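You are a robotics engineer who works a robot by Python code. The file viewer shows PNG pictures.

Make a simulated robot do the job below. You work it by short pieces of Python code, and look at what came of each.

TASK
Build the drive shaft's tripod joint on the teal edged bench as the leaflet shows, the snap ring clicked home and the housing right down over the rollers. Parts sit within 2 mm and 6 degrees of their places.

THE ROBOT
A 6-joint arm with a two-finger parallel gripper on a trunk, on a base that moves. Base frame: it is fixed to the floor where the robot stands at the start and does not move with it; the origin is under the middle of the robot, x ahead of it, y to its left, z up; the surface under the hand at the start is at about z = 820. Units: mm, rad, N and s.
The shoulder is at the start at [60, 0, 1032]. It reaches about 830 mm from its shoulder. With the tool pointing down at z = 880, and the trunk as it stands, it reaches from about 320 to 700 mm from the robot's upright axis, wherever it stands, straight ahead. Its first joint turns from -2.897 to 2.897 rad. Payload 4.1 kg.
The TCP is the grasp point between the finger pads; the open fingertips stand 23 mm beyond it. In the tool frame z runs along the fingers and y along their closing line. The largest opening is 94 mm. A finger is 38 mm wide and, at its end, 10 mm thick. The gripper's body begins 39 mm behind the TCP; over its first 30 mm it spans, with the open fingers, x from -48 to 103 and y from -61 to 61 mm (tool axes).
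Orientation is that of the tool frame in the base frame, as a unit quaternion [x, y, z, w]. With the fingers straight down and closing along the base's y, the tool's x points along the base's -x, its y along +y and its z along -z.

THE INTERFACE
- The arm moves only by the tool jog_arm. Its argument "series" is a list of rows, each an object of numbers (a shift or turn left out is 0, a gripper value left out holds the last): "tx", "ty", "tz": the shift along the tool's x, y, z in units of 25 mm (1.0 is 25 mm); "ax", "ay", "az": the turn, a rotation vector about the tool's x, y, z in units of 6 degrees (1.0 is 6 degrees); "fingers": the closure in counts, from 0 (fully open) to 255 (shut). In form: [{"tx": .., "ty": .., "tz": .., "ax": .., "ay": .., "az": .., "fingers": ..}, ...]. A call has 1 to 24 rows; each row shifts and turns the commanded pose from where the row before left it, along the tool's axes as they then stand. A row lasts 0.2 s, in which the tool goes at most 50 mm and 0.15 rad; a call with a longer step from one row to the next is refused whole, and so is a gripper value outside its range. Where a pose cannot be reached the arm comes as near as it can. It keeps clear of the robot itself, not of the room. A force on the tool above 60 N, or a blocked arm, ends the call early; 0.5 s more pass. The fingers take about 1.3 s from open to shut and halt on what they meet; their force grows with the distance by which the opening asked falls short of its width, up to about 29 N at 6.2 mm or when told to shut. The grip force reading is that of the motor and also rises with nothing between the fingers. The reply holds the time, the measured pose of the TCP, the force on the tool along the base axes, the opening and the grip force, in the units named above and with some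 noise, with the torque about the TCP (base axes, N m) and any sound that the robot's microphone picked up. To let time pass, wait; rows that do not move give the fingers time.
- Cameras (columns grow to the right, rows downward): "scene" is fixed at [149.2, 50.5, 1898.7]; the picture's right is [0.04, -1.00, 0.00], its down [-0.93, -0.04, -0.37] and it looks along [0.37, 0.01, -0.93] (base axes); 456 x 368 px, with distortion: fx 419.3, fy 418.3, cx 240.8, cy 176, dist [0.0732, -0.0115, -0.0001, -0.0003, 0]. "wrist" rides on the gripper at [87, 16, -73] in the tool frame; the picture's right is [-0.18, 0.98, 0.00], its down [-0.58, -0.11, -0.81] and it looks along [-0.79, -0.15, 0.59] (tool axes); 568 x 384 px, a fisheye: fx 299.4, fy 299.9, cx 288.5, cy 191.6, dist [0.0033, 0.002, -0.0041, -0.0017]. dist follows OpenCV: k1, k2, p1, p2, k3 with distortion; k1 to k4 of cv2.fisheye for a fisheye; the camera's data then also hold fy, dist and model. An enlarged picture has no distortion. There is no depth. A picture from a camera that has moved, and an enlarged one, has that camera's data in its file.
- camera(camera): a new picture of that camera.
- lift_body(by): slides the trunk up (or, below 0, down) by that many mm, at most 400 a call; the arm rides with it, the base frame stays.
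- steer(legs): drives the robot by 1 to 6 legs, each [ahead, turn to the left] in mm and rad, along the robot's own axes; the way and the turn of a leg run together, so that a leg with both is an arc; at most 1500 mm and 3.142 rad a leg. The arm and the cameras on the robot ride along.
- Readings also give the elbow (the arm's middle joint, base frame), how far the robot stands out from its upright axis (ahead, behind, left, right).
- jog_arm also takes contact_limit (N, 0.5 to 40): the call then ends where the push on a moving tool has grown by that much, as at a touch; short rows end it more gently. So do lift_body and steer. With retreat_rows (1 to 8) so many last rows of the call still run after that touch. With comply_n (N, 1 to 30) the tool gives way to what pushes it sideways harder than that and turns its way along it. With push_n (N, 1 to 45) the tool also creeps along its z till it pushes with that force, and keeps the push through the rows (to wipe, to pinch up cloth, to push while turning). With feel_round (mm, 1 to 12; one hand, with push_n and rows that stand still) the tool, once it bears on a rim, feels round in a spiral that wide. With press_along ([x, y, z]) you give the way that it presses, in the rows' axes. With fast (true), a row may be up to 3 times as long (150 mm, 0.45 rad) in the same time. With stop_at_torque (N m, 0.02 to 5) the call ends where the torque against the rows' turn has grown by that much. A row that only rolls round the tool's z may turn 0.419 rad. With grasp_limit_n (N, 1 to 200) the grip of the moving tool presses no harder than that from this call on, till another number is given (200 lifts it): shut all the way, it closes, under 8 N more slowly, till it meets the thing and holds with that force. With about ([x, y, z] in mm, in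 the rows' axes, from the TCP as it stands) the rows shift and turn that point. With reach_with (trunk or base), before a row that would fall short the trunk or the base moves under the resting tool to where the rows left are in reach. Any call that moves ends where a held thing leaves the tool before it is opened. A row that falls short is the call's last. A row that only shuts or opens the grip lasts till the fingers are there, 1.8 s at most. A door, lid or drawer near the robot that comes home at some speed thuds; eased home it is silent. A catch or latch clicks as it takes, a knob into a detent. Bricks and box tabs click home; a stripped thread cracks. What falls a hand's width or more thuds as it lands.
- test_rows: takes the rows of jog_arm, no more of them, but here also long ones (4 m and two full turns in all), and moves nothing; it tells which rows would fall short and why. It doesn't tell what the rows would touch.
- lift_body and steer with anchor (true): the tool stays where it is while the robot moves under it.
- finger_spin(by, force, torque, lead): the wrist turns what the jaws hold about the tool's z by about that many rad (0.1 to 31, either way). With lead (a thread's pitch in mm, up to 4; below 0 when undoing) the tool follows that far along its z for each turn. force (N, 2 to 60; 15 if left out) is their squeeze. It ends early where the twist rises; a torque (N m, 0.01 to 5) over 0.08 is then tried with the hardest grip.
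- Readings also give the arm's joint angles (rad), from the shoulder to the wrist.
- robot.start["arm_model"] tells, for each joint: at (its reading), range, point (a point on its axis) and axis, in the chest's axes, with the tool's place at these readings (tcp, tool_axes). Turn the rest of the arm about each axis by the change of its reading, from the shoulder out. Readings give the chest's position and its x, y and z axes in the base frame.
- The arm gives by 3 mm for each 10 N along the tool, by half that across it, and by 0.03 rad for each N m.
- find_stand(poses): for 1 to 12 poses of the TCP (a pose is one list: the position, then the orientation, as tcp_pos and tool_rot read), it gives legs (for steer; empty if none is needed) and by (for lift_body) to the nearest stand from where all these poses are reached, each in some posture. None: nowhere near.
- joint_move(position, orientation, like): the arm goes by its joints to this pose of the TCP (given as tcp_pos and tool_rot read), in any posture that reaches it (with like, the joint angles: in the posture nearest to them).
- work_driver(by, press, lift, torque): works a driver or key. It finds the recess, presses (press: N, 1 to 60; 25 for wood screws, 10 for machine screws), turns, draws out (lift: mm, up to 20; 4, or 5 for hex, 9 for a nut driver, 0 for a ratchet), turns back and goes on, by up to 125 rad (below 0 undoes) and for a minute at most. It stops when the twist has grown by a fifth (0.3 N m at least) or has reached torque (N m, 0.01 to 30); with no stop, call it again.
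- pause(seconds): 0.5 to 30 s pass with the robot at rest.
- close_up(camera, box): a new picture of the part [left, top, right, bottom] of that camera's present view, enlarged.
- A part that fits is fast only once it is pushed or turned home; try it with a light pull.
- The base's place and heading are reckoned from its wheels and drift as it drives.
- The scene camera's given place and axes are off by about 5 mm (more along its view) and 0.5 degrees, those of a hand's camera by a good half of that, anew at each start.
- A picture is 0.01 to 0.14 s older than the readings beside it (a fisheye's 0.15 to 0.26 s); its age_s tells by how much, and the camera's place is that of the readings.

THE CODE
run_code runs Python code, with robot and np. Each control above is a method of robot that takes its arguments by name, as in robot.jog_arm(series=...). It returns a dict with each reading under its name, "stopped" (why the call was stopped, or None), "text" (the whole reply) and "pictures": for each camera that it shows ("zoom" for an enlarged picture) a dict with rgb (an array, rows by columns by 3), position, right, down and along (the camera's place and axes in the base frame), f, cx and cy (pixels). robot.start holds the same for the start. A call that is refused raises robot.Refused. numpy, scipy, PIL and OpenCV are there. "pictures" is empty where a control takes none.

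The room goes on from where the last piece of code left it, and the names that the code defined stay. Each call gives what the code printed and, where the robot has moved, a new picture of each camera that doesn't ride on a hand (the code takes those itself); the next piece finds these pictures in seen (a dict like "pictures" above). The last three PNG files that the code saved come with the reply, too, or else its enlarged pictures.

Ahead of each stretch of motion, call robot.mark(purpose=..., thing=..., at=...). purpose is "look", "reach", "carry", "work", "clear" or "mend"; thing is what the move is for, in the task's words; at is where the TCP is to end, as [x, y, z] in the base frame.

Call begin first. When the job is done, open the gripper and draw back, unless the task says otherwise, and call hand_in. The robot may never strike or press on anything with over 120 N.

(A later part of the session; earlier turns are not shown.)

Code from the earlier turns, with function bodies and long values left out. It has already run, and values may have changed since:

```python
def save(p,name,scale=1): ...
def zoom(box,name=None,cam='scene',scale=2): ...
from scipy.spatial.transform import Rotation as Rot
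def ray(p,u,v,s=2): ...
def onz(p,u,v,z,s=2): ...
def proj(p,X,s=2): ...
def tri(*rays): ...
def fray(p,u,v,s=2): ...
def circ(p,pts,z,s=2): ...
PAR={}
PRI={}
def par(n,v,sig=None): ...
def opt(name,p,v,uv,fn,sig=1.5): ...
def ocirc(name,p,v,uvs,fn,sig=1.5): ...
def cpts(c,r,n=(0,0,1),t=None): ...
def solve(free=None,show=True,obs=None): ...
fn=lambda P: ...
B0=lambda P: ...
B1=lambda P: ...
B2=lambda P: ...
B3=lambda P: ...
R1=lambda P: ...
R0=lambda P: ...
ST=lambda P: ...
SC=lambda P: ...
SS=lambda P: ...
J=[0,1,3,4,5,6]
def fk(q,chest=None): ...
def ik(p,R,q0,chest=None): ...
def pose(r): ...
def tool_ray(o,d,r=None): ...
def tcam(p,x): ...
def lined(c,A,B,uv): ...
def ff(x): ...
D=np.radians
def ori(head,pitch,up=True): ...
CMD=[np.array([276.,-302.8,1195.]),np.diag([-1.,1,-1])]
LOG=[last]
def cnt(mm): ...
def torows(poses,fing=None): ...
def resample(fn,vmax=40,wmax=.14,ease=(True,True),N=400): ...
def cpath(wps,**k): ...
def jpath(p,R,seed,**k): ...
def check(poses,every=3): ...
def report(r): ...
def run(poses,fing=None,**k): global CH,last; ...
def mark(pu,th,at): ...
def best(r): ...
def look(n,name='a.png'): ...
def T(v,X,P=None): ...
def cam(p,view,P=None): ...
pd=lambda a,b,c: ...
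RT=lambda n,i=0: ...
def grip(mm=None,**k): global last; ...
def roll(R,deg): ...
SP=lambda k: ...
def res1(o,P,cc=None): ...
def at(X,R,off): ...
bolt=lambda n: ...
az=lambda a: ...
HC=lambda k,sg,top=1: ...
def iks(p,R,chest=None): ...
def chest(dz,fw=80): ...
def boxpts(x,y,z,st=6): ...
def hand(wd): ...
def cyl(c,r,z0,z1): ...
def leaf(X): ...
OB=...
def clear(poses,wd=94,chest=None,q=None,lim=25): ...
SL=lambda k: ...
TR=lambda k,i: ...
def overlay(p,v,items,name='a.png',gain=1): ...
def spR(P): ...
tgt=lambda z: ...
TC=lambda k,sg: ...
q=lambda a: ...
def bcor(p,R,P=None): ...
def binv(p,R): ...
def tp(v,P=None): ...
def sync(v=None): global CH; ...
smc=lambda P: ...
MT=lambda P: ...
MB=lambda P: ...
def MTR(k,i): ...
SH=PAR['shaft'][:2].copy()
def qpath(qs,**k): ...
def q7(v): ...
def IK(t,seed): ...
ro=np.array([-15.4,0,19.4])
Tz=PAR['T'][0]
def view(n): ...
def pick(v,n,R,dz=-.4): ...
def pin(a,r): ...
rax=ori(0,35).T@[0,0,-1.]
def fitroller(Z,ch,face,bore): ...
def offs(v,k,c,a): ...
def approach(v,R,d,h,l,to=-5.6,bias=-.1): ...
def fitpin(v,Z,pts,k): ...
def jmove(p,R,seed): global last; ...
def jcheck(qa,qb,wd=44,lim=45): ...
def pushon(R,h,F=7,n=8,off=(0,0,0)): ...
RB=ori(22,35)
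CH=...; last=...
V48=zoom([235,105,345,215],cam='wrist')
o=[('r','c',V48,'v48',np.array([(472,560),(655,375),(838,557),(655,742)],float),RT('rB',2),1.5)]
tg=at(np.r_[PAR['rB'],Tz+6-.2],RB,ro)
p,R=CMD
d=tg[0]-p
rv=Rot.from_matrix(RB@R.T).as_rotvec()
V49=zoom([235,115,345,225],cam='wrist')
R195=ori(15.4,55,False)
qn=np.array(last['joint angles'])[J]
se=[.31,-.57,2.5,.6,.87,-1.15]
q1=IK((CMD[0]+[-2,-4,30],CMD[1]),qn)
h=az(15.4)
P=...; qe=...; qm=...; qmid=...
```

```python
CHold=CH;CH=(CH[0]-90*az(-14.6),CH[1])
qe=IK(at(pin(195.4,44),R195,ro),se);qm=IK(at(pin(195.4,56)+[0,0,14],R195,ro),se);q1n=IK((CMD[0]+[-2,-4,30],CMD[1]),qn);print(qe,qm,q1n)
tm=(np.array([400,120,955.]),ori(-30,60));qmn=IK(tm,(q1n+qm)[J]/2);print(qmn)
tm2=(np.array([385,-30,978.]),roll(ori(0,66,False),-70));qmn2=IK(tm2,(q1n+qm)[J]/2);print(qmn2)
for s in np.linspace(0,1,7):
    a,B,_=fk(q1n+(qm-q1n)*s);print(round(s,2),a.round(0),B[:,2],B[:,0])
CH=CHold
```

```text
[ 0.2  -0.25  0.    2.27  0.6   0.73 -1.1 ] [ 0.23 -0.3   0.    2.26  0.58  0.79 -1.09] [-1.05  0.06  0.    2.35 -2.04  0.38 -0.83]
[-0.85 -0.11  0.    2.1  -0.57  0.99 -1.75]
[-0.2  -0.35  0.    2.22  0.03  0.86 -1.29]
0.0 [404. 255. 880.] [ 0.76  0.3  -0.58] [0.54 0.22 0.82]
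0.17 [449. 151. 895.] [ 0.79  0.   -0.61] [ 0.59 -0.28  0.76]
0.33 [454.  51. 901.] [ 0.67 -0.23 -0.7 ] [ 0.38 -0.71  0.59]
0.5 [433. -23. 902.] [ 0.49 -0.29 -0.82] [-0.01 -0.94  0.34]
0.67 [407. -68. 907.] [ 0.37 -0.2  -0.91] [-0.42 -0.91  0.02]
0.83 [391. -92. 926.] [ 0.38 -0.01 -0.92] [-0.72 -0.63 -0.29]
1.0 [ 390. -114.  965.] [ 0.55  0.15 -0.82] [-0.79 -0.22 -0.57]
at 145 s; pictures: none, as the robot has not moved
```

```python
tm=(np.array([415,165,945.]),ori(-8,50));qm1=IK(tm,qn+[.3,-.2,0,.8,0,-.5]);print(qm1)
P=qpath([q1,qm1],vmax=42,wmax=.149);check(P);clear(P,30,lim=40);tr=robot.test_rows(series=torows(P))['text'];print(tr)
assert tr.startswith('every')
mark('carry','roller',at(pin(195.4,44),R195,ro)[0]);run(P)
last=robot.steer(legs=[[-90,0]],anchor=True);LOG.append(last);report(last);print(last['chest position'],last['chest axes'],last['joint angles'])
sync();qn=np.array(last['joint angles'])[J]
qe=IK(at(pin(195.4,44),R195,ro),se);qm=IK(at(pin(195.4,58)+[0,0,6],R195,ro),se)
qmn2=IK((np.array([378,-25,968.]),roll(ori(0,62,False),-62)),(qn+qm[J])/2)
P=qpath([qmn2,qm,qe],vmax=42,wmax=.149);check(P,2);clear(P,30,lim=40);print(robot.test_rows(series=torows(P[:23]+[at(pin(195.4,26),R195,ro)]))['text'])
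```

```text
[-1.2  -0.25  0.    2.31 -0.82  0.89 -1.59]
0  [404. 257. 870.] cam [411. 241. 992.] wr [270. 203. 972.] q [-1.34 -0.01  2.47 -1.79  0.57 -0.86] 0.13
1  [406. 240. 908.] cam [ 416.  224. 1030.] wr [ 271.  197. 1014.] q [-1.32 -0.13  2.43 -1.47  0.59 -1.17] 0.33
3  [417. 192. 942.] cam [ 436.  173. 1062.] wr [ 289.  185. 1064.] q [-1.25 -0.23  2.36 -1.01  0.76 -1.5 ] 0.18
5  [415. 165. 945.] cam [ 444.  143. 1063.] wr [ 302.  181. 1081.] q [-1.2  -0.25  2.31 -0.82  0.89 -1.59] 0.05
clear {('fing', 'table'): (22.3, 0), ('body', 'table'): (34.4, 0)}
every row is in reach
t 146.8 tcp [414.4 165.4 945.8] d [-0.6  0.4  0.8] dR [ 1. -8.  2.] F [0.4, 0.4, -0.4] M [0.01, 0.02, 0.01] w 28.9 29.4 stop: None
{"joints allow a turn about the tool's z of": [4.538, -1.396]}
t 149.2 tcp [413.6 163.8 944.5] d [-1.4 -1.2 -0.5] dR [-1. -8. -1.] F [0.3, -0.5, -0.1] M [-0.01, -0.02, 0.02] w 28.9 28.7 stop: None
[-4.4, 0.9, 896.5] [[0.967, -0.2547, 0.0], [0.2547, 0.967, -0.0001], [0.0, 0.0001, 1.0]] [-0.925, -0.108, 0.0, 2.185, -0.808, 0.705, -1.796]
0  [414. 155. 949.] cam [ 439.  126. 1066.] wr [ 300.  171. 1084.] q [-0.91 -0.13  2.19 -0.79  0.71 -1.76] 0.04
2  [408. 123. 963.] cam [ 424.   69. 1072.] wr [ 297.  141. 1099.] q [-0.83 -0.21  2.22 -0.7   0.72 -1.62] 0.07
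4  [402.  93. 970.] cam [ 403.   19. 1068.] wr [ 296.  112. 1110.] q [-0.75 -0.28  2.25 -0.61  0.72 -1.49] 0.06
6  [396.  65. 972.] cam [ 378.  -23. 1057.] wr [ 295.   84. 1117.] q [-0.65 -0.33  2.27 -0.49  0.73 -1.37] 0.06
8  [389.  38. 972.] cam [ 351.  -57. 1042.] wr [ 295.   55. 1121.] q [-0.54 -0.37  2.28 -0.37  0.74 -1.27] 0.07
10  [383.  13. 970.] cam [ 324.  -81. 1025.] wr [ 295.   25. 1123.] q [-0.42 -0.39  2.29 -0.22  0.75 -1.2 ] 0.07
12  [379. -12. 968.] cam [ 300.  -98. 1008.] wr [ 295.   -8. 1124.] q [-0.29 -0.4   2.3  -0.06  0.75 -1.15] 0.08
14  [378. -39. 968.] cam [ 281. -111.  993.] wr [ 294.  -44. 1124.] q [-0.14 -0.4   2.3   0.12  0.76 -1.13] 0.1
16  [379. -67. 968.] cam [ 268. -119.  979.] wr [ 291.  -82. 1120.] q [ 0.02 -0.39  2.3   0.32  0.77 -1.13] 0.1
18  [382. -99. 966.] cam [ 262. -126.  968.] wr [ 286. -121. 1113.] q [ 0.17 -0.35  2.29  0.51  0.77 -1.12] 0.1
20  [ 402. -111.  951.] cam [ 279. -126.  951.] wr [ 304. -138. 1096.] q [ 0.2  -0.25  2.26  0.6   0.74 -1.1 ] 0.05
clear {('fing', 'spider'): (5.7, 20), ('fing', 'boot'): (15.2, 20), ('fing', 'shaft'): (29.6, 20)}
every row is in reach
at 149 s; pictures: scene
```

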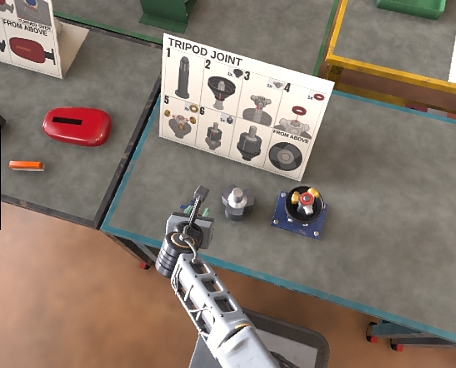

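```python
qe=IK(at(pin(195.4,48),R195,ro),se);qm=IK(at(pin(195.4,60)+[0,0,6],R195,ro),se)
P=qpath([qmn2,qm,qe],vmax=42,wmax=.149)+[at(pin(195.4,r),R195,ro) for r in (46,45.3)];print(len(P))
run(P)
look('v50',None);V50=zoom([235,115,345,225],cam='wrist');overlay(V50,'v50',[MTR(1,4)(PAR)],'c.png',gain=1.2);Z=zoom([280,180,335,235],'b.png')
```

```text
23
t 154.8 tcp [ 398.8 -109.5  952.2] d [-1.64  2.    1.45] dR [ 0. -2. -2.] F [-0.4, -0.9, -0.7] M [0.02, -0.01, -0.01] w 28.9 29.4 stop: None
{"joints allow a turn about the tool's z of": [4.014, -1.92]}
v50 [ 398.9  -109.72  951.69] cam in tool [ 87.2   15.45 -73.57] tcp-best [-0.1   0.22  0.51] [ 2.3  0.4 -0.2]
at 155 s; pictures: scene, c.png, b.png
```

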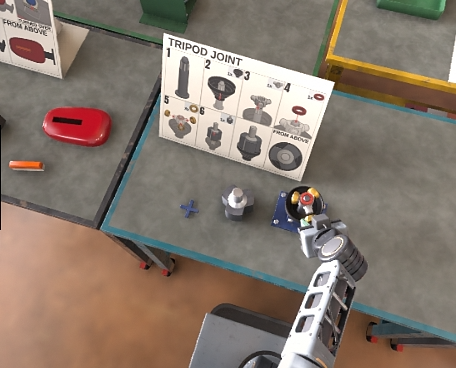

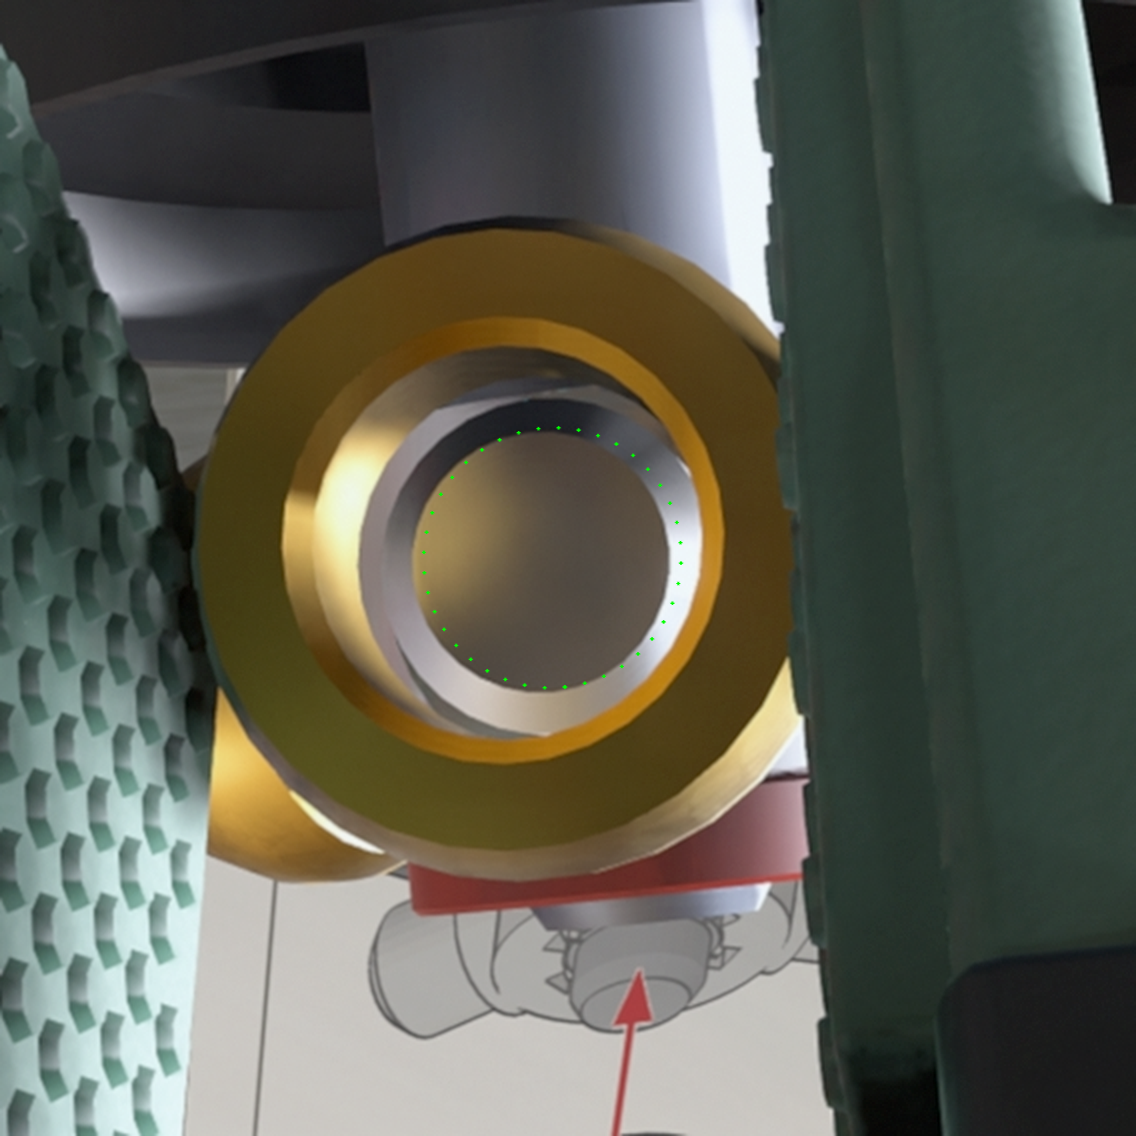

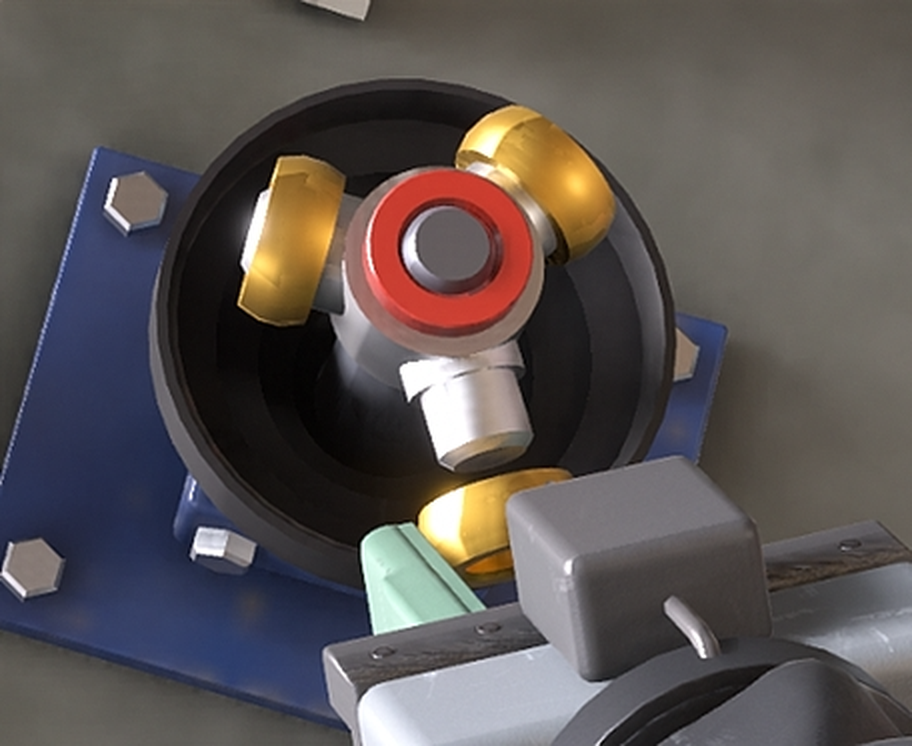

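```python
rc,ra=fitroller(V50,[(282,540),(503,317),(723,538),(502,762)],[(199,540),(505,228),(502,850)],[(358,562),(400,444),(385,660),(545,378)])
d,h,l=fitpin('v50',V50,[(412,562),(542,432),(670,560),(541,692)],1)
lat=-(d@l)*l+[0,0,-.1-d[2]];a=-5.2-d@h
mark('work','roller',at(pin(195.4,26.1),R195,rc)[0])
run([(CMD[0]+lat*s+h*a*u,R195) for s,u in ((.6,.35),(1,.75),(1,1),(1,1))],contact_limit=4)
look('v51',None);V51=zoom([235,115,345,225],cam='wrist');overlay(V51,'v51',[(T('v51',rc+5.2*ra),6.51,h)],'c.png',gain=1.2)
```

```text
roller [-15.02   0.2   19.18] [-0.15 -0.06] [ 1.   0.   0.3  0.4 -0.6  0.3 -0.2 -0.3  0.5 -0.1 -0.5]
[ 0.06  0.58 -0.19] [-0.22  0.15 -0.2   0.13]
centre to pin end: along -12.9321818825473 left 1.0608685151666049 up 0.7454403979397739 axis yaw,pitch -0.2092414212357245 0.1581504697906572
t 155.8 tcp [ 406.6 -107.8  949.8] d [-1.57  2.67 -0.1 ] dR [ 0. -2. -2.] F [0.0, 0.0, -0.7] M [0.02, 0.04, 0.03] w 28.9 29.0 stop: None
{"joints allow a turn about the tool's z of": [4.014, -1.92]}
v51 [ 406.4  -108.12  949.72] cam in tool [ 86.9   14.66 -73.98] tcp-best [0.2  0.32 0.08] [ 0.5 -0.3  1.4]
at 156 s; pictures: scene, c.png
```

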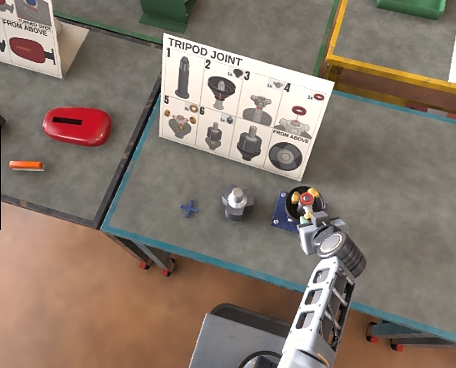

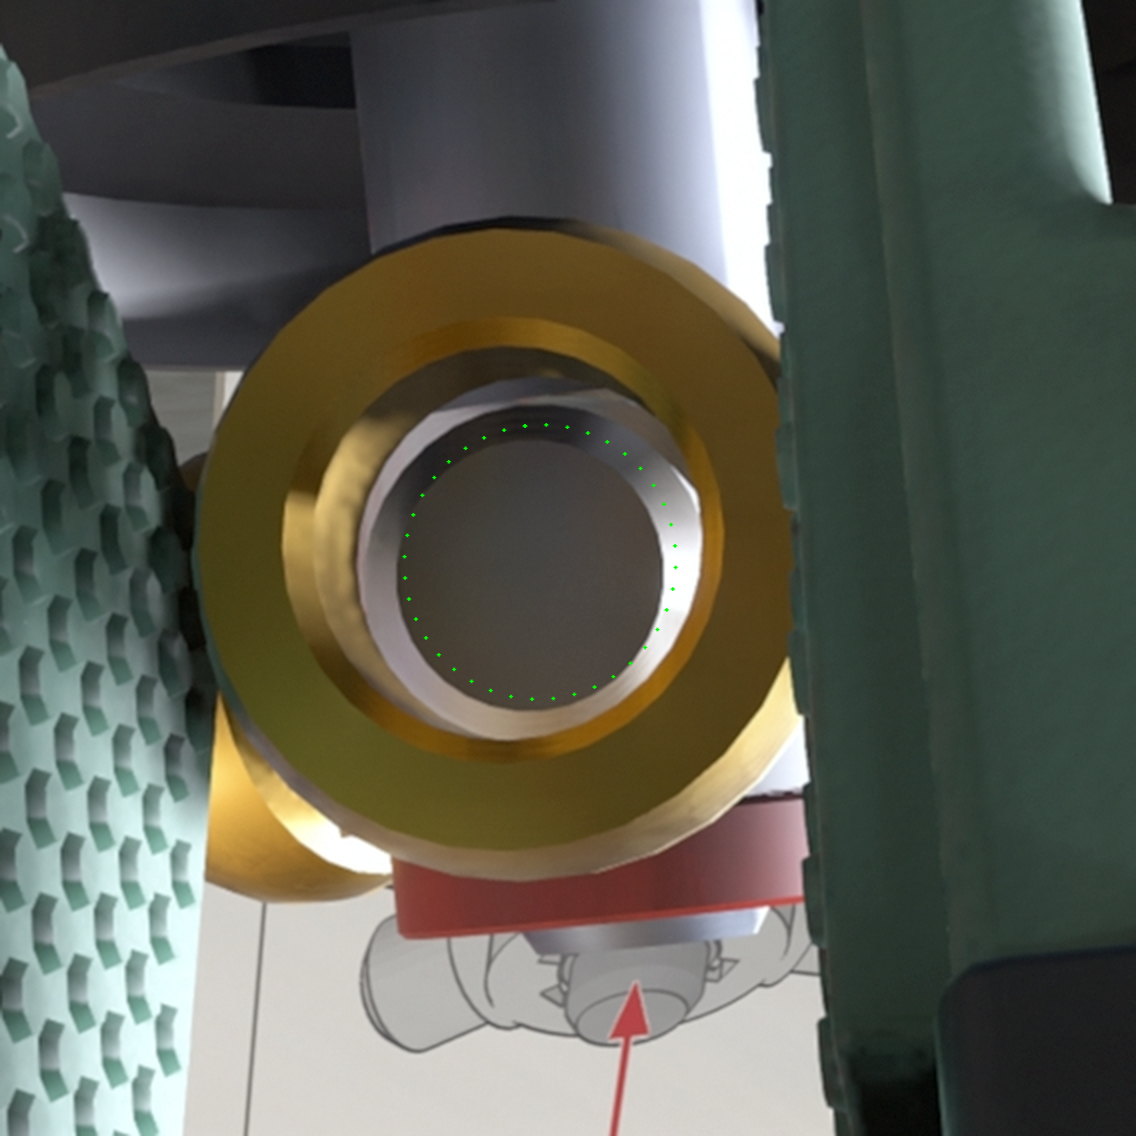

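```python
d,h,l=fitpin('v51',V51,[(397,575),(530,440),(664,573),(530,710)],1)
lat=-(d@l)*l+[0,0,-d[2]]
pushon(R195,h,7,10,lat)
look('v52',None);V52=zoom([235,115,345,225],cam='wrist');overlay(V52,'v52',[(T('v52',rc-7.3*ra),6.51,h)],'c.png',gain=1.0);Z=zoom([280,180,335,235],'b.png')
```

```text
[-1.78  0.31  0.63] [0.28 0.35 0.28 0.38]
centre to pin end: along -7.123001059707513 left 0.816808957056171 up -0.40677039229024103 axis yaw,pitch -0.3101099649486408 0.14771935848716009
t 158.0 tcp [ 419.7 -105.1  951.6] d [11.31  6.16  1.29] dR [-2. -2. -7.] F [-5.0, -2.9, -0.5] M [-0.06, -0.07, -0.09] w 28.9 28.8 stop: None
{'mean force': [-0.45, -0.29, 0.19], "joints allow a turn about the tool's z of": [4.014, -1.92]}
went 13.92485752888271 -1.0507829050664068 1.125433549850527
v52 [ 420.1  -105.44  950.85] cam in tool [ 87.27  15.27 -74.76] tcp-best [-0.4   0.34  0.75] [-0.3 -0.  -2.6]
at 158 s; pictures: scene, c.png, b.png
```

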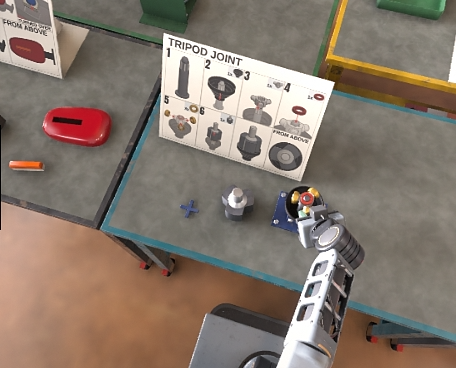

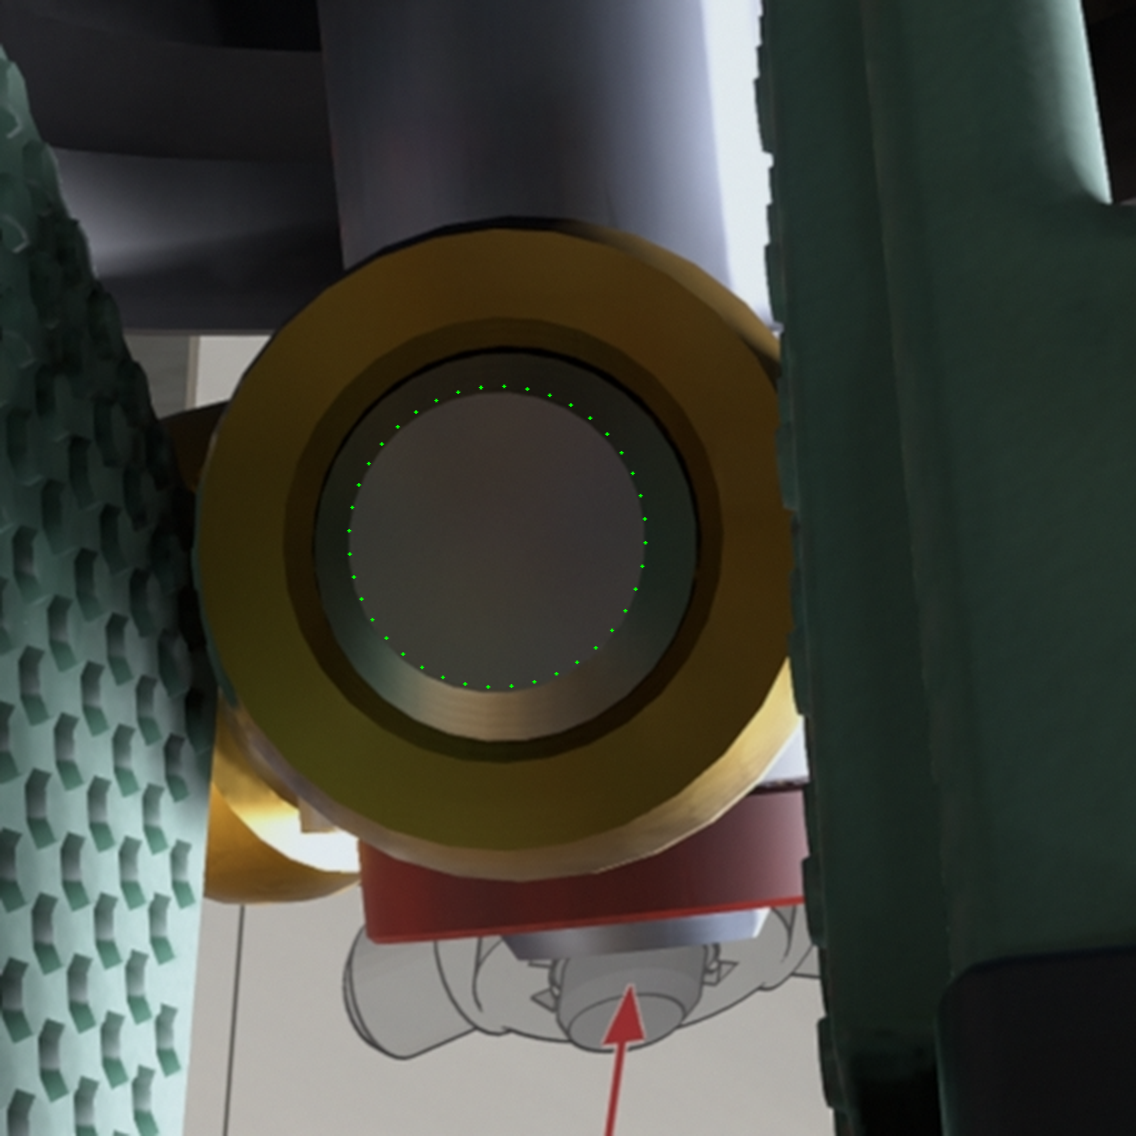

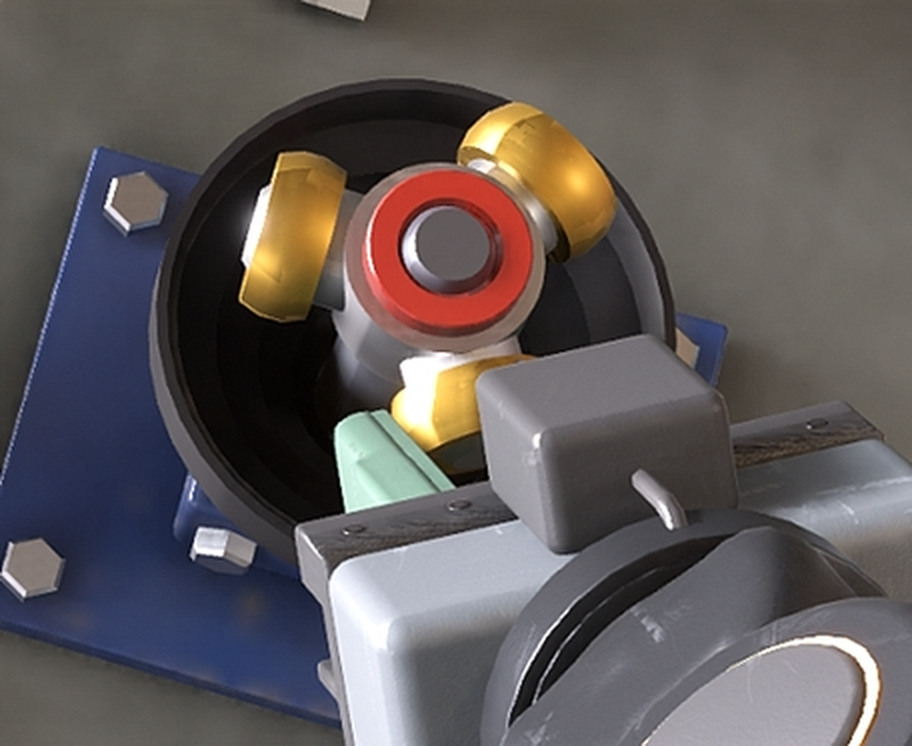

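```python
sync();p=CMD[0].copy();RH=ori(-15,90,False);pH=np.r_[PAR['hous'][:2],913]
def plan(): return cpath([(p-h*8+[0,0,24],R195),([425,-55,1012],ori(7,68,False)),(pH+[-6,-14,74],ori(-13,88,False)),(pH+[0,0,48],RH)],vmax=38)+[(pH+[0,0,45],RH),(pH+[0,0,44],RH)]
P=plan();check(P,2);clear(P,44,lim=40);tr=robot.test_rows(series=torows(P))['text'];print(tr);assert tr.startswith('every')
mark('clear','roller',CMD[0]);grip(44);sync()
mark('reach','housing',pH);run(plan())
look('v53');V53=zoom([150,0,420,200],cam='wrist');overlay(V53,'v53',[HC(k,s)(PAR) for k in range(3) for s in (-1,1)]+[(PAR['hous'],11.5)],'b.png',gain=1.2);S53=zoom([283,182,329,226],'c.png')
```

```text
0  [ 415. -109.  967.] cam [ 292. -124.  967.] wr [ 317. -136. 1112.] q [ 0.17 -0.23  2.2   0.56  0.76 -1.03] 0.06
2  [ 421.  -70. 1009.] cam [ 300.  -72. 1030.] wr [ 347.  -82. 1169.] q [-0.04 -0.23  2.03  0.2   0.94 -0.47] 0.31
4  [ 442.  -14. 1009.] cam [ 328.    4. 1052.] wr [ 399.  -16. 1180.] q [-0.26 -0.09  1.86  0.01  1.13  0.  ] 0.21
6  [472.  43. 994.] cam [ 372.   80. 1057.] wr [ 459.   45. 1171.] q [-0.41  0.12  1.65 -0.02  1.3   0.34] 0.16
8  [485.  72. 961.] cam [ 393.  115. 1031.] wr [ 485.   72. 1138.] q [-0.46  0.23  1.61 -0.    1.3   0.46] 0.02
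10  [485.  72. 957.] cam [ 393.  115. 1027.] wr [ 485.   72. 1134.] q [-0.46  0.23  1.62 -0.    1.29  0.46] 0.0
clear {('fing', 'boot'): (21.8, 0), ('fing', 'shaft'): (21.1, 0), ('fing', 'spider'): (-1.1, 0), ('fing', 'stem'): (8.9, 10)}
every row is in reach
t 159.4 tcp [ 420.2 -104.6  951. ] d [-0.47  2.49  0.15] dR [ 1. -2. -0.] F [-0.2, -0.3, 0.3] M [-0.03, 0.01, 0.05] w 43.9 0.1 stop: None
{'mean force': [-0.91, -0.23, 0.34], "joints allow a turn about the tool's z of": [4.014, -1.92]}
t 161.8 tcp [485.1  73.4 957.4] d [-0.22  1.81  0.4 ] dR [3. 8. 5.] F [-0.3, 0.6, -0.6] M [0.01, -0.01, -0.01] w 43.9 0.1 stop: None
{"joints allow a turn about the tool's z of": [2.443, -3.316]}
v53 [484.72  73.89 957.15] cam in tool [ 86.63  16.65 -72.87] tcp-best [ 0.38 -0.49  0.25] [ 1.   1.3 -0.4]
at 162 s; pictures: scene, a.png, b.png, c.png
```

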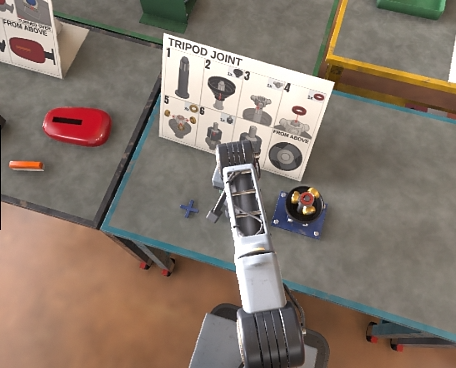

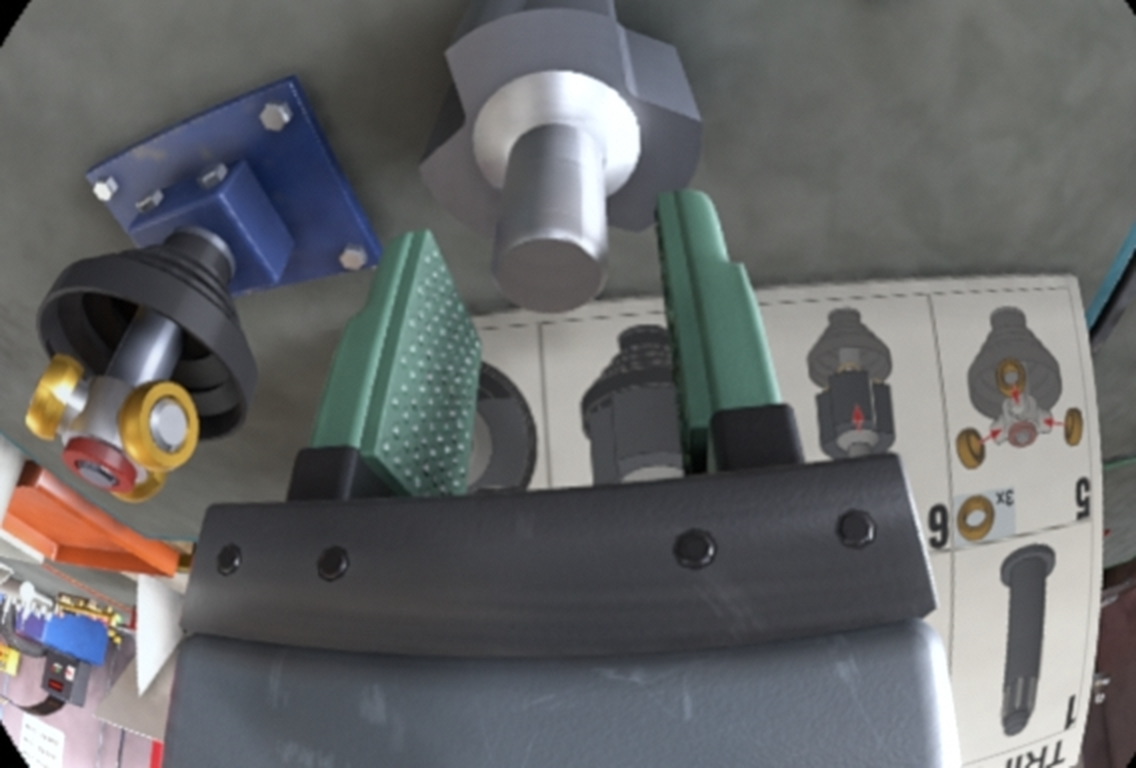

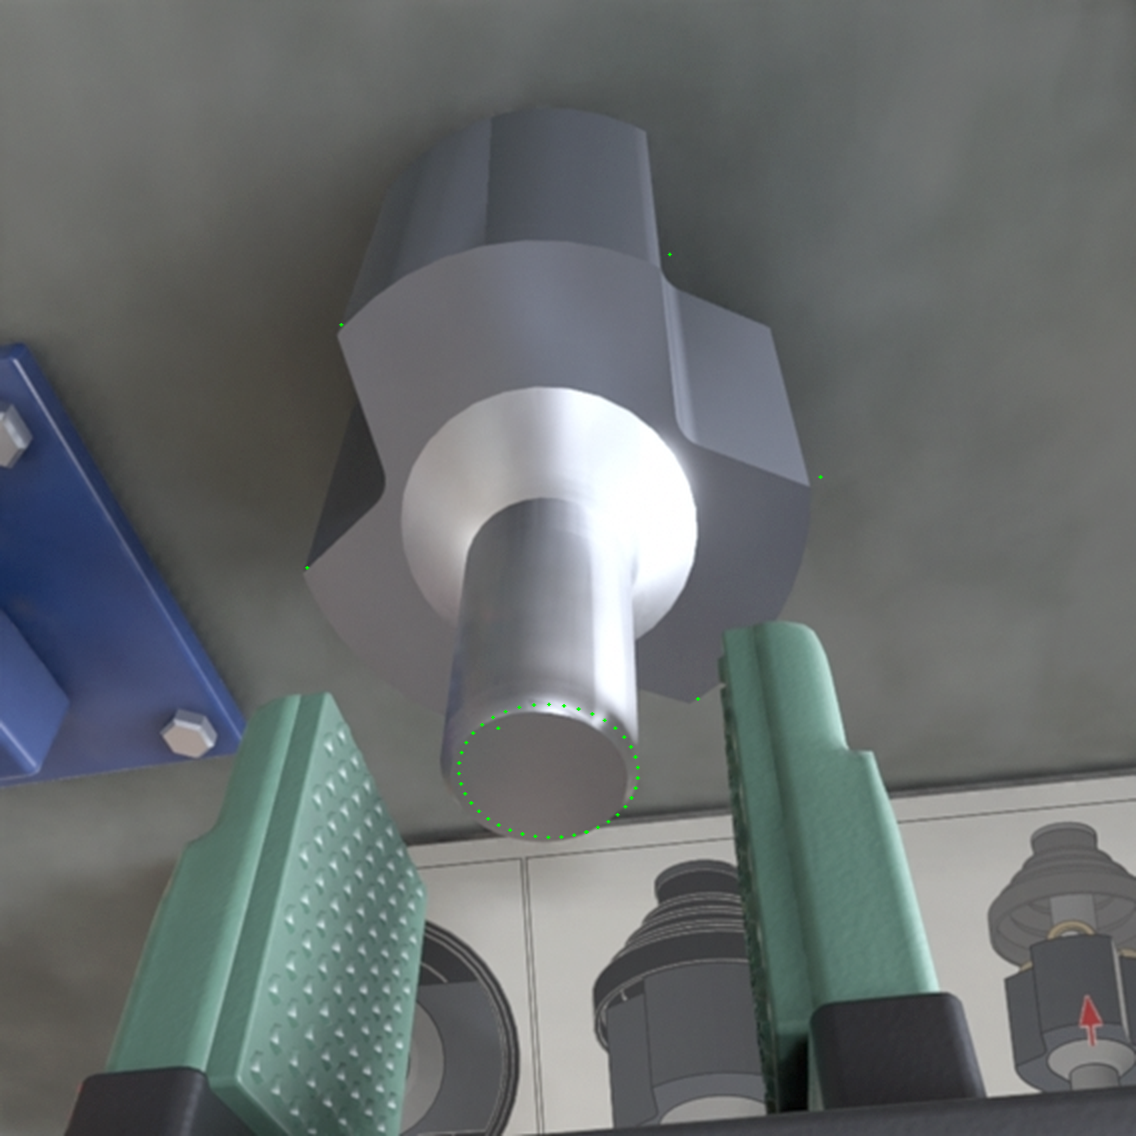

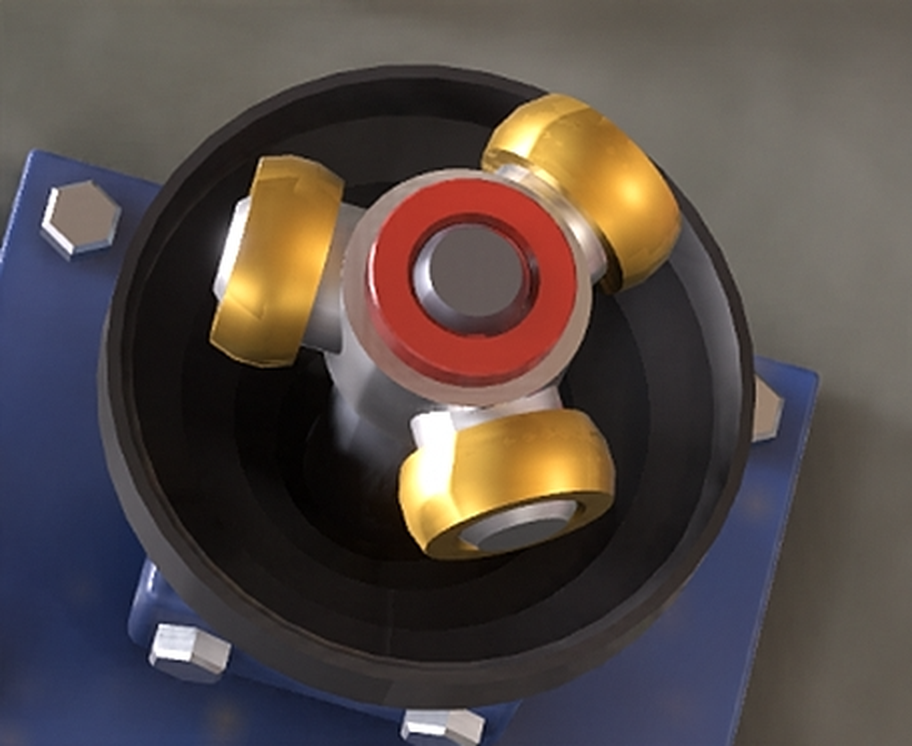

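```python
PRI['v53']=(np.zeros(6),np.array([1.5,1.5,1,.003,.003,.004]))
for (k,sg),a in [((1,1),(338,333)),((1,-1),(661,266)),((0,1),(809,486)),((0,-1),(688,702)),((2,-1),(303,572))]:opt('hc',V53,'v53',a,HC(k,sg),1.5)
for (k,sg),a in [((1,-1),(646,131)),((0,1),(770,327))]:opt('hb',V53,'v53',a,HC(k,sg,0),2)
par('hs',[11,25])
ocirc('hs',V53,'v53',[(456,775),(541,712),(627,777),(541,840)],lambda P:(P['hous'],P['hs'][0]),2)
ocirc('hk',V53,'v53',[(401,522),(549,387),(697,522),(655,629)],lambda P:(np.r_[P['hous'][:2],P['T']+P['houd'][3]],P['hs'][1]),1.5)
V53b=zoom([20,25,200,160],cam='wrist')
solve(free=['v53','hous','houd','hs'],show=['v53','hous','houd','hs'])
overlay(V53b,'v53',[bolt(n)(PAR) for n in ('b_nr','b_nl','b_fl')],'a.png')
def rollers(P=PAR): return [(smc(P)+[0,0,P['trun'][4]-.2]+r*az(P['sm'][3]+120*k),13.6,az(P['sm'][3]+120*k)) for k in range(3) for r in (20.1,32.1)]
overlay(S53,'scene',rollers()+[MT(PAR),ST(PAR),(np.r_[SH,919.3],46.9)],'c.png')
```

```text
v53 [-0.89  1.47  0.52  0.84 -0.31  2.8 ] +- [0.38 0.32 0.56 2.08 2.3  3.2 ]
hous [485.33  71.56 932.99] +- [0.2  0.2  0.37]
houd [45.36 32.45 42.04 57.46] +- [0.18 0.12 0.15 0.24]
hs [11.17 24.08] +- [0.16 0.16]
bad [('B0', 'scene', 3.6), ('B1', 'scene', 2.4), ('padS', 'scene', 2.7), ('padS', 'scene', 2.1), ('B2', 'v1', 2.1), ('spl', 'scene', 2.4), ('hc', 'v5', 3.8), ('ring', 'v8', 2.7), ('tc', 'v10', 2.9), ('SS', 'v10', 4.0), ('padS', 'scene', 2.2), ('MT', 'v17', 3.1), ('MT', 'v12', 2.4), ('hk', 'v53', 2.3)]
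at 162 s; pictures: a.png, c.png
```

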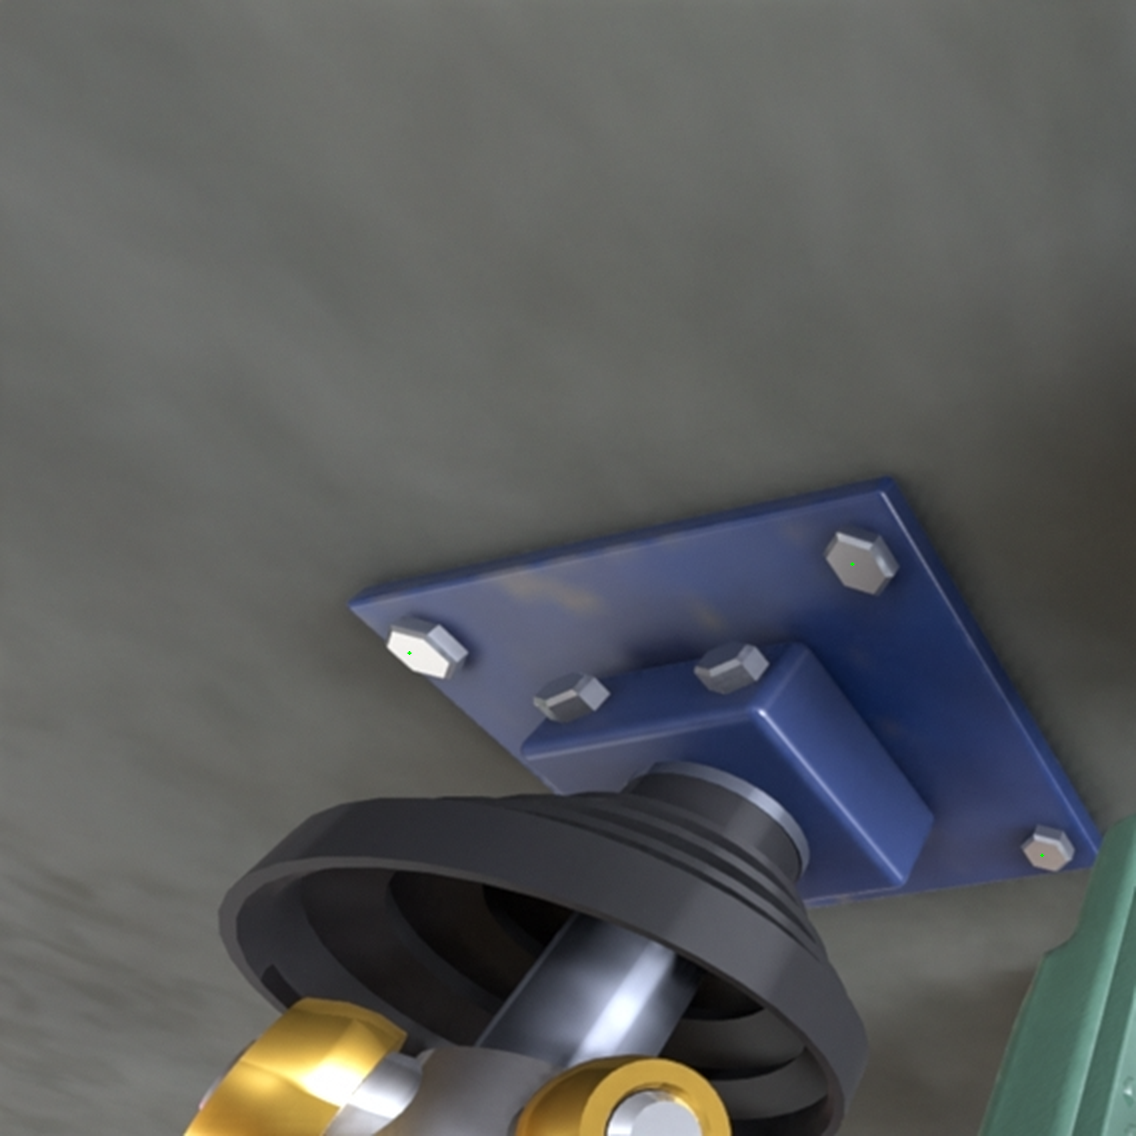

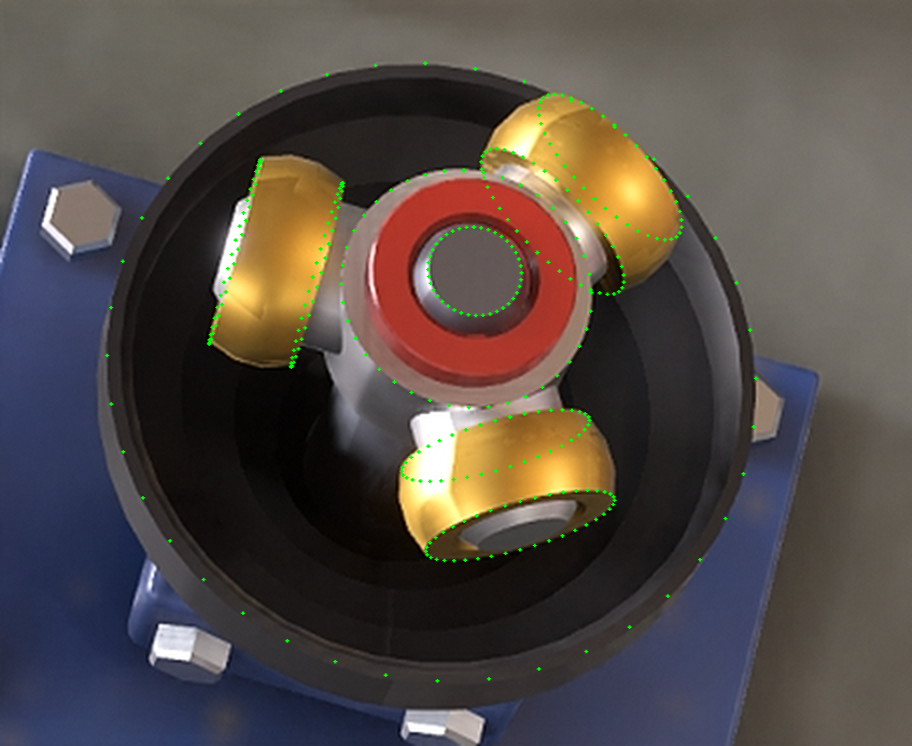

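```python
for n,uv in (('b_nr',(420,654)),('b_nl',(857,564)),('b_fl',(1046,854))):opt(n,V53b,'v53',uv,bolt(n),2)
solve(free=['v53','hous','houd','hs'],show=False);print(PAR['v53']*[1,1,1,1e3,1e3,1e3],PAR['hous'],PAR['houd'])
sync('v53');pH=np.r_[PAR['hous'][:2],913];mark('reach','housing',pH)
run(cpath([(pH,RH)],vmax=14),cnt(36));grip()
look('v54',None);V54=zoom([150,0,420,260],cam='wrist');overlay(V54,'v54',[HC(k,s)(PAR) for k in range(3) for s in (-1,1)]+[(PAR['hous'],11.17)],'b.png',gain=1.2)
if 22<last['width']<27:
    RH2=ori(15,90,False);pT=np.r_[SH,913+(975-Tz)]
    P=cpath([(pH+[0,0,45],RH),([483,50,1040],ori(-9,90,False)),([476,-15,1082],ori(3,90,False)),(pT+[0,3,5],ori(14.5,90,False)),(pT,RH2)],vmax=32)+[(pT+[0,0,-1],RH2)]*1
    check(P,2)
    Hs=np.r_[tuple(cpts([0,0,93.5],r) for r in (42.2,30,15,3))]
    print([(round(float(min(OB[n](a+Hs@B.T).min() for n in('boot','spider','shaft'))))) for a,B in P])
    print(robot.test_rows(series=torows(P))['text'])
```

```text
[-1.25  1.62  1.28 -1.22  0.32 -0.4 ] [485.24  71.4  933.31] [45.28 32.48 42.16 57.59]
t 163.3 tcp [487.3  72.2 912.1] d [ 2.06  0.8  -0.9 ] dR [ 2. -0. -3.] F [1.0, 0.5, 0.1] M [-0.02, -0.01, 0.03] w 35.9 0.0 stop: None
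{"joints allow a turn about the tool's z of": [2.443, -3.316]}
t 164.0 tcp [487.2  72.3 912. ] d [ 1.96  0.9  -1.  ] dR [ 2. -2. -3.] F [0.5, 1.1, -0.5] M [-0.04, -0.01, 0.0] w 25.9 29.1 stop: None
{'mean force': [0.23, -0.28, -0.09], "joints allow a turn about the tool's z of": [2.443, -3.316]}
v54 [486.96  71.63 911.73] cam in tool [ 87.31  15.45 -73.01] tcp-best [0.24 0.67 0.27] [-0.2 -0.8  1.7]
0  [485.  71. 928.] cam [393. 115. 998.] wr [ 485.   71. 1105.] q [-0.46  0.25  1.68  0.    1.21  0.46] 0.04
2  [485.  68. 987.] cam [ 392.  110. 1057.] wr [ 485.   68. 1164.] q [-0.45  0.21  1.55  0.    1.37  0.44] 0.08
4  [ 483.   49. 1042.] cam [ 387.   81. 1112.] wr [ 483.   49. 1219.] q [-0.41  0.19  1.42  0.    1.53  0.3 ] 0.08
6  [ 478.    3. 1078.] cam [ 378.   21. 1148.] wr [ 478.    3. 1255.] q [-0.3   0.18  1.33  0.    1.63  0.04] 0.14
8  [ 470.  -56. 1080.] cam [ 369.  -54. 1150.] wr [ 470.  -56. 1257.] q [-0.16  0.16  1.35  0.    1.64 -0.26] 0.15
10  [ 467.  -93. 1068.] cam [ 366. -102. 1138.] wr [ 467.  -93. 1245.] q [-0.07  0.16  1.39  0.    1.6  -0.45] 0.04
11  [ 467.  -93. 1067.] cam [ 366. -102. 1137.] wr [ 467.  -93. 1244.] q [-0.07  0.16  1.39  0.    1.6  -0.45] 0.0
[98, 82, 73, 66, 61, 45, 31, 28, 24, 19, 12, 11]
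every row is in reach
at 164 s; pictures: scene, b.png
```

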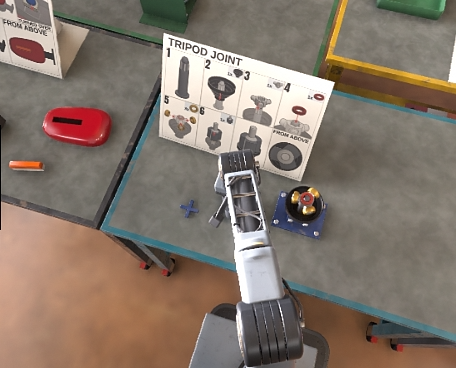

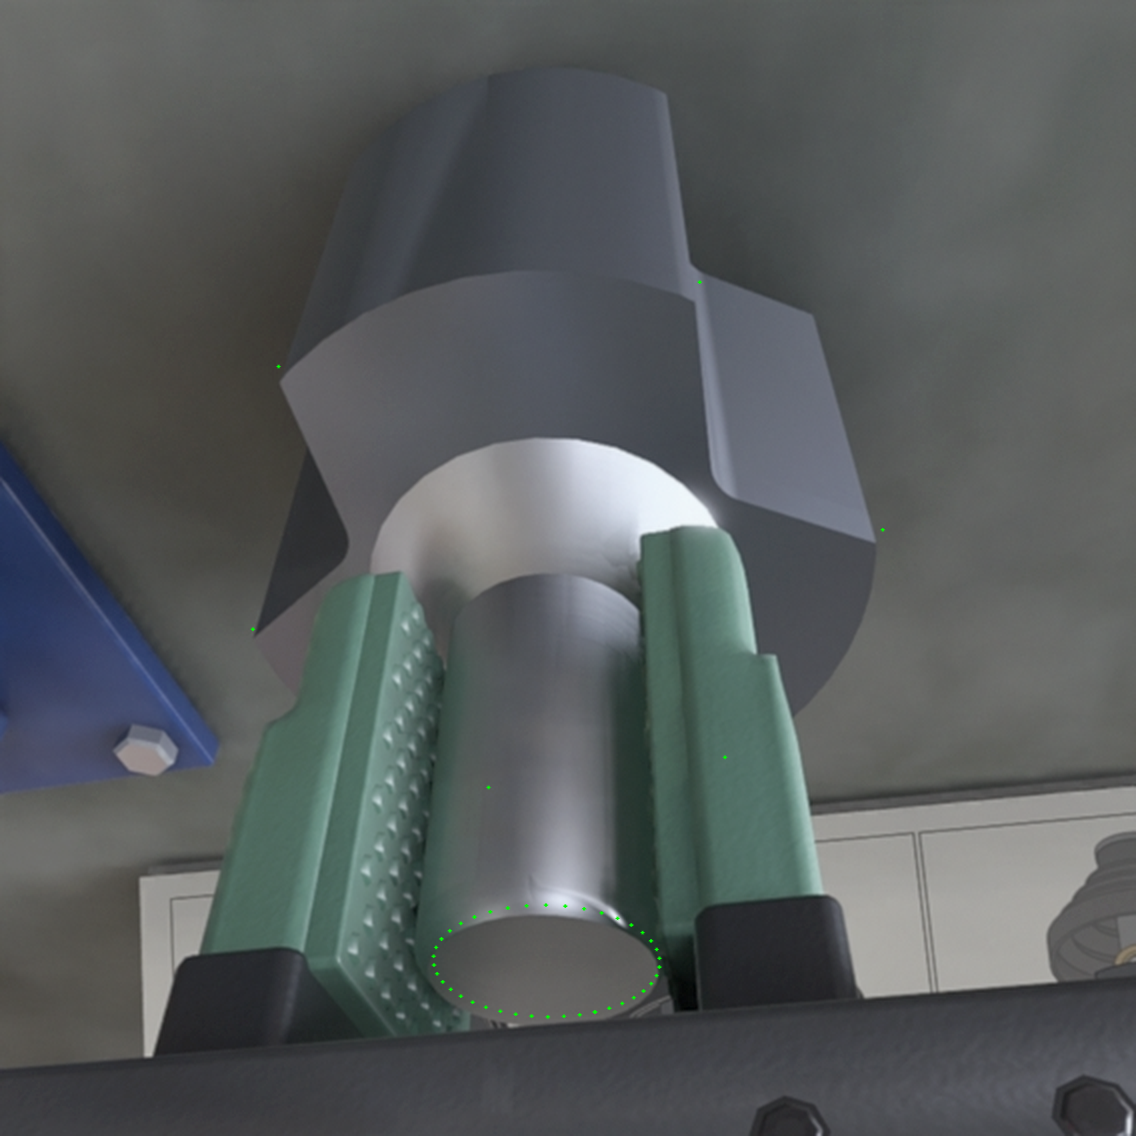

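```python
mark('carry','housing',P[-1][0]);run(P+[(pT+[0,0,-1.5],RH2)])
look('v55');V55=zoom([150,0,420,260],cam='wrist');overlay(V55,'v55',rollers()+[(np.r_[SH,919.3],46.9)],'b.png',gain=1.2);S55=zoom([265,150,345,240],'c.png')
```

```text
t 167.1 tcp [ 467.2  -94.2 1065. ] d [ 0.3  -0.98 -1.99] dR [ 4.  1. -1.] F [-0.6, 0.8, -11.9] M [-0.01, -0.03, -0.01] w 25.9 28.9 stop: None
{"joints allow a turn about the tool's z of": [3.316, -2.443]}
v55 [ 468.01  -94.6  1064.79] cam in tool [ 88.35  16.21 -75.12] tcp-best [-0.81  0.4   0.21] [ 1.   1.5 -0.6]
at 167 s; pictures: scene, a.png, b.png, c.png
```

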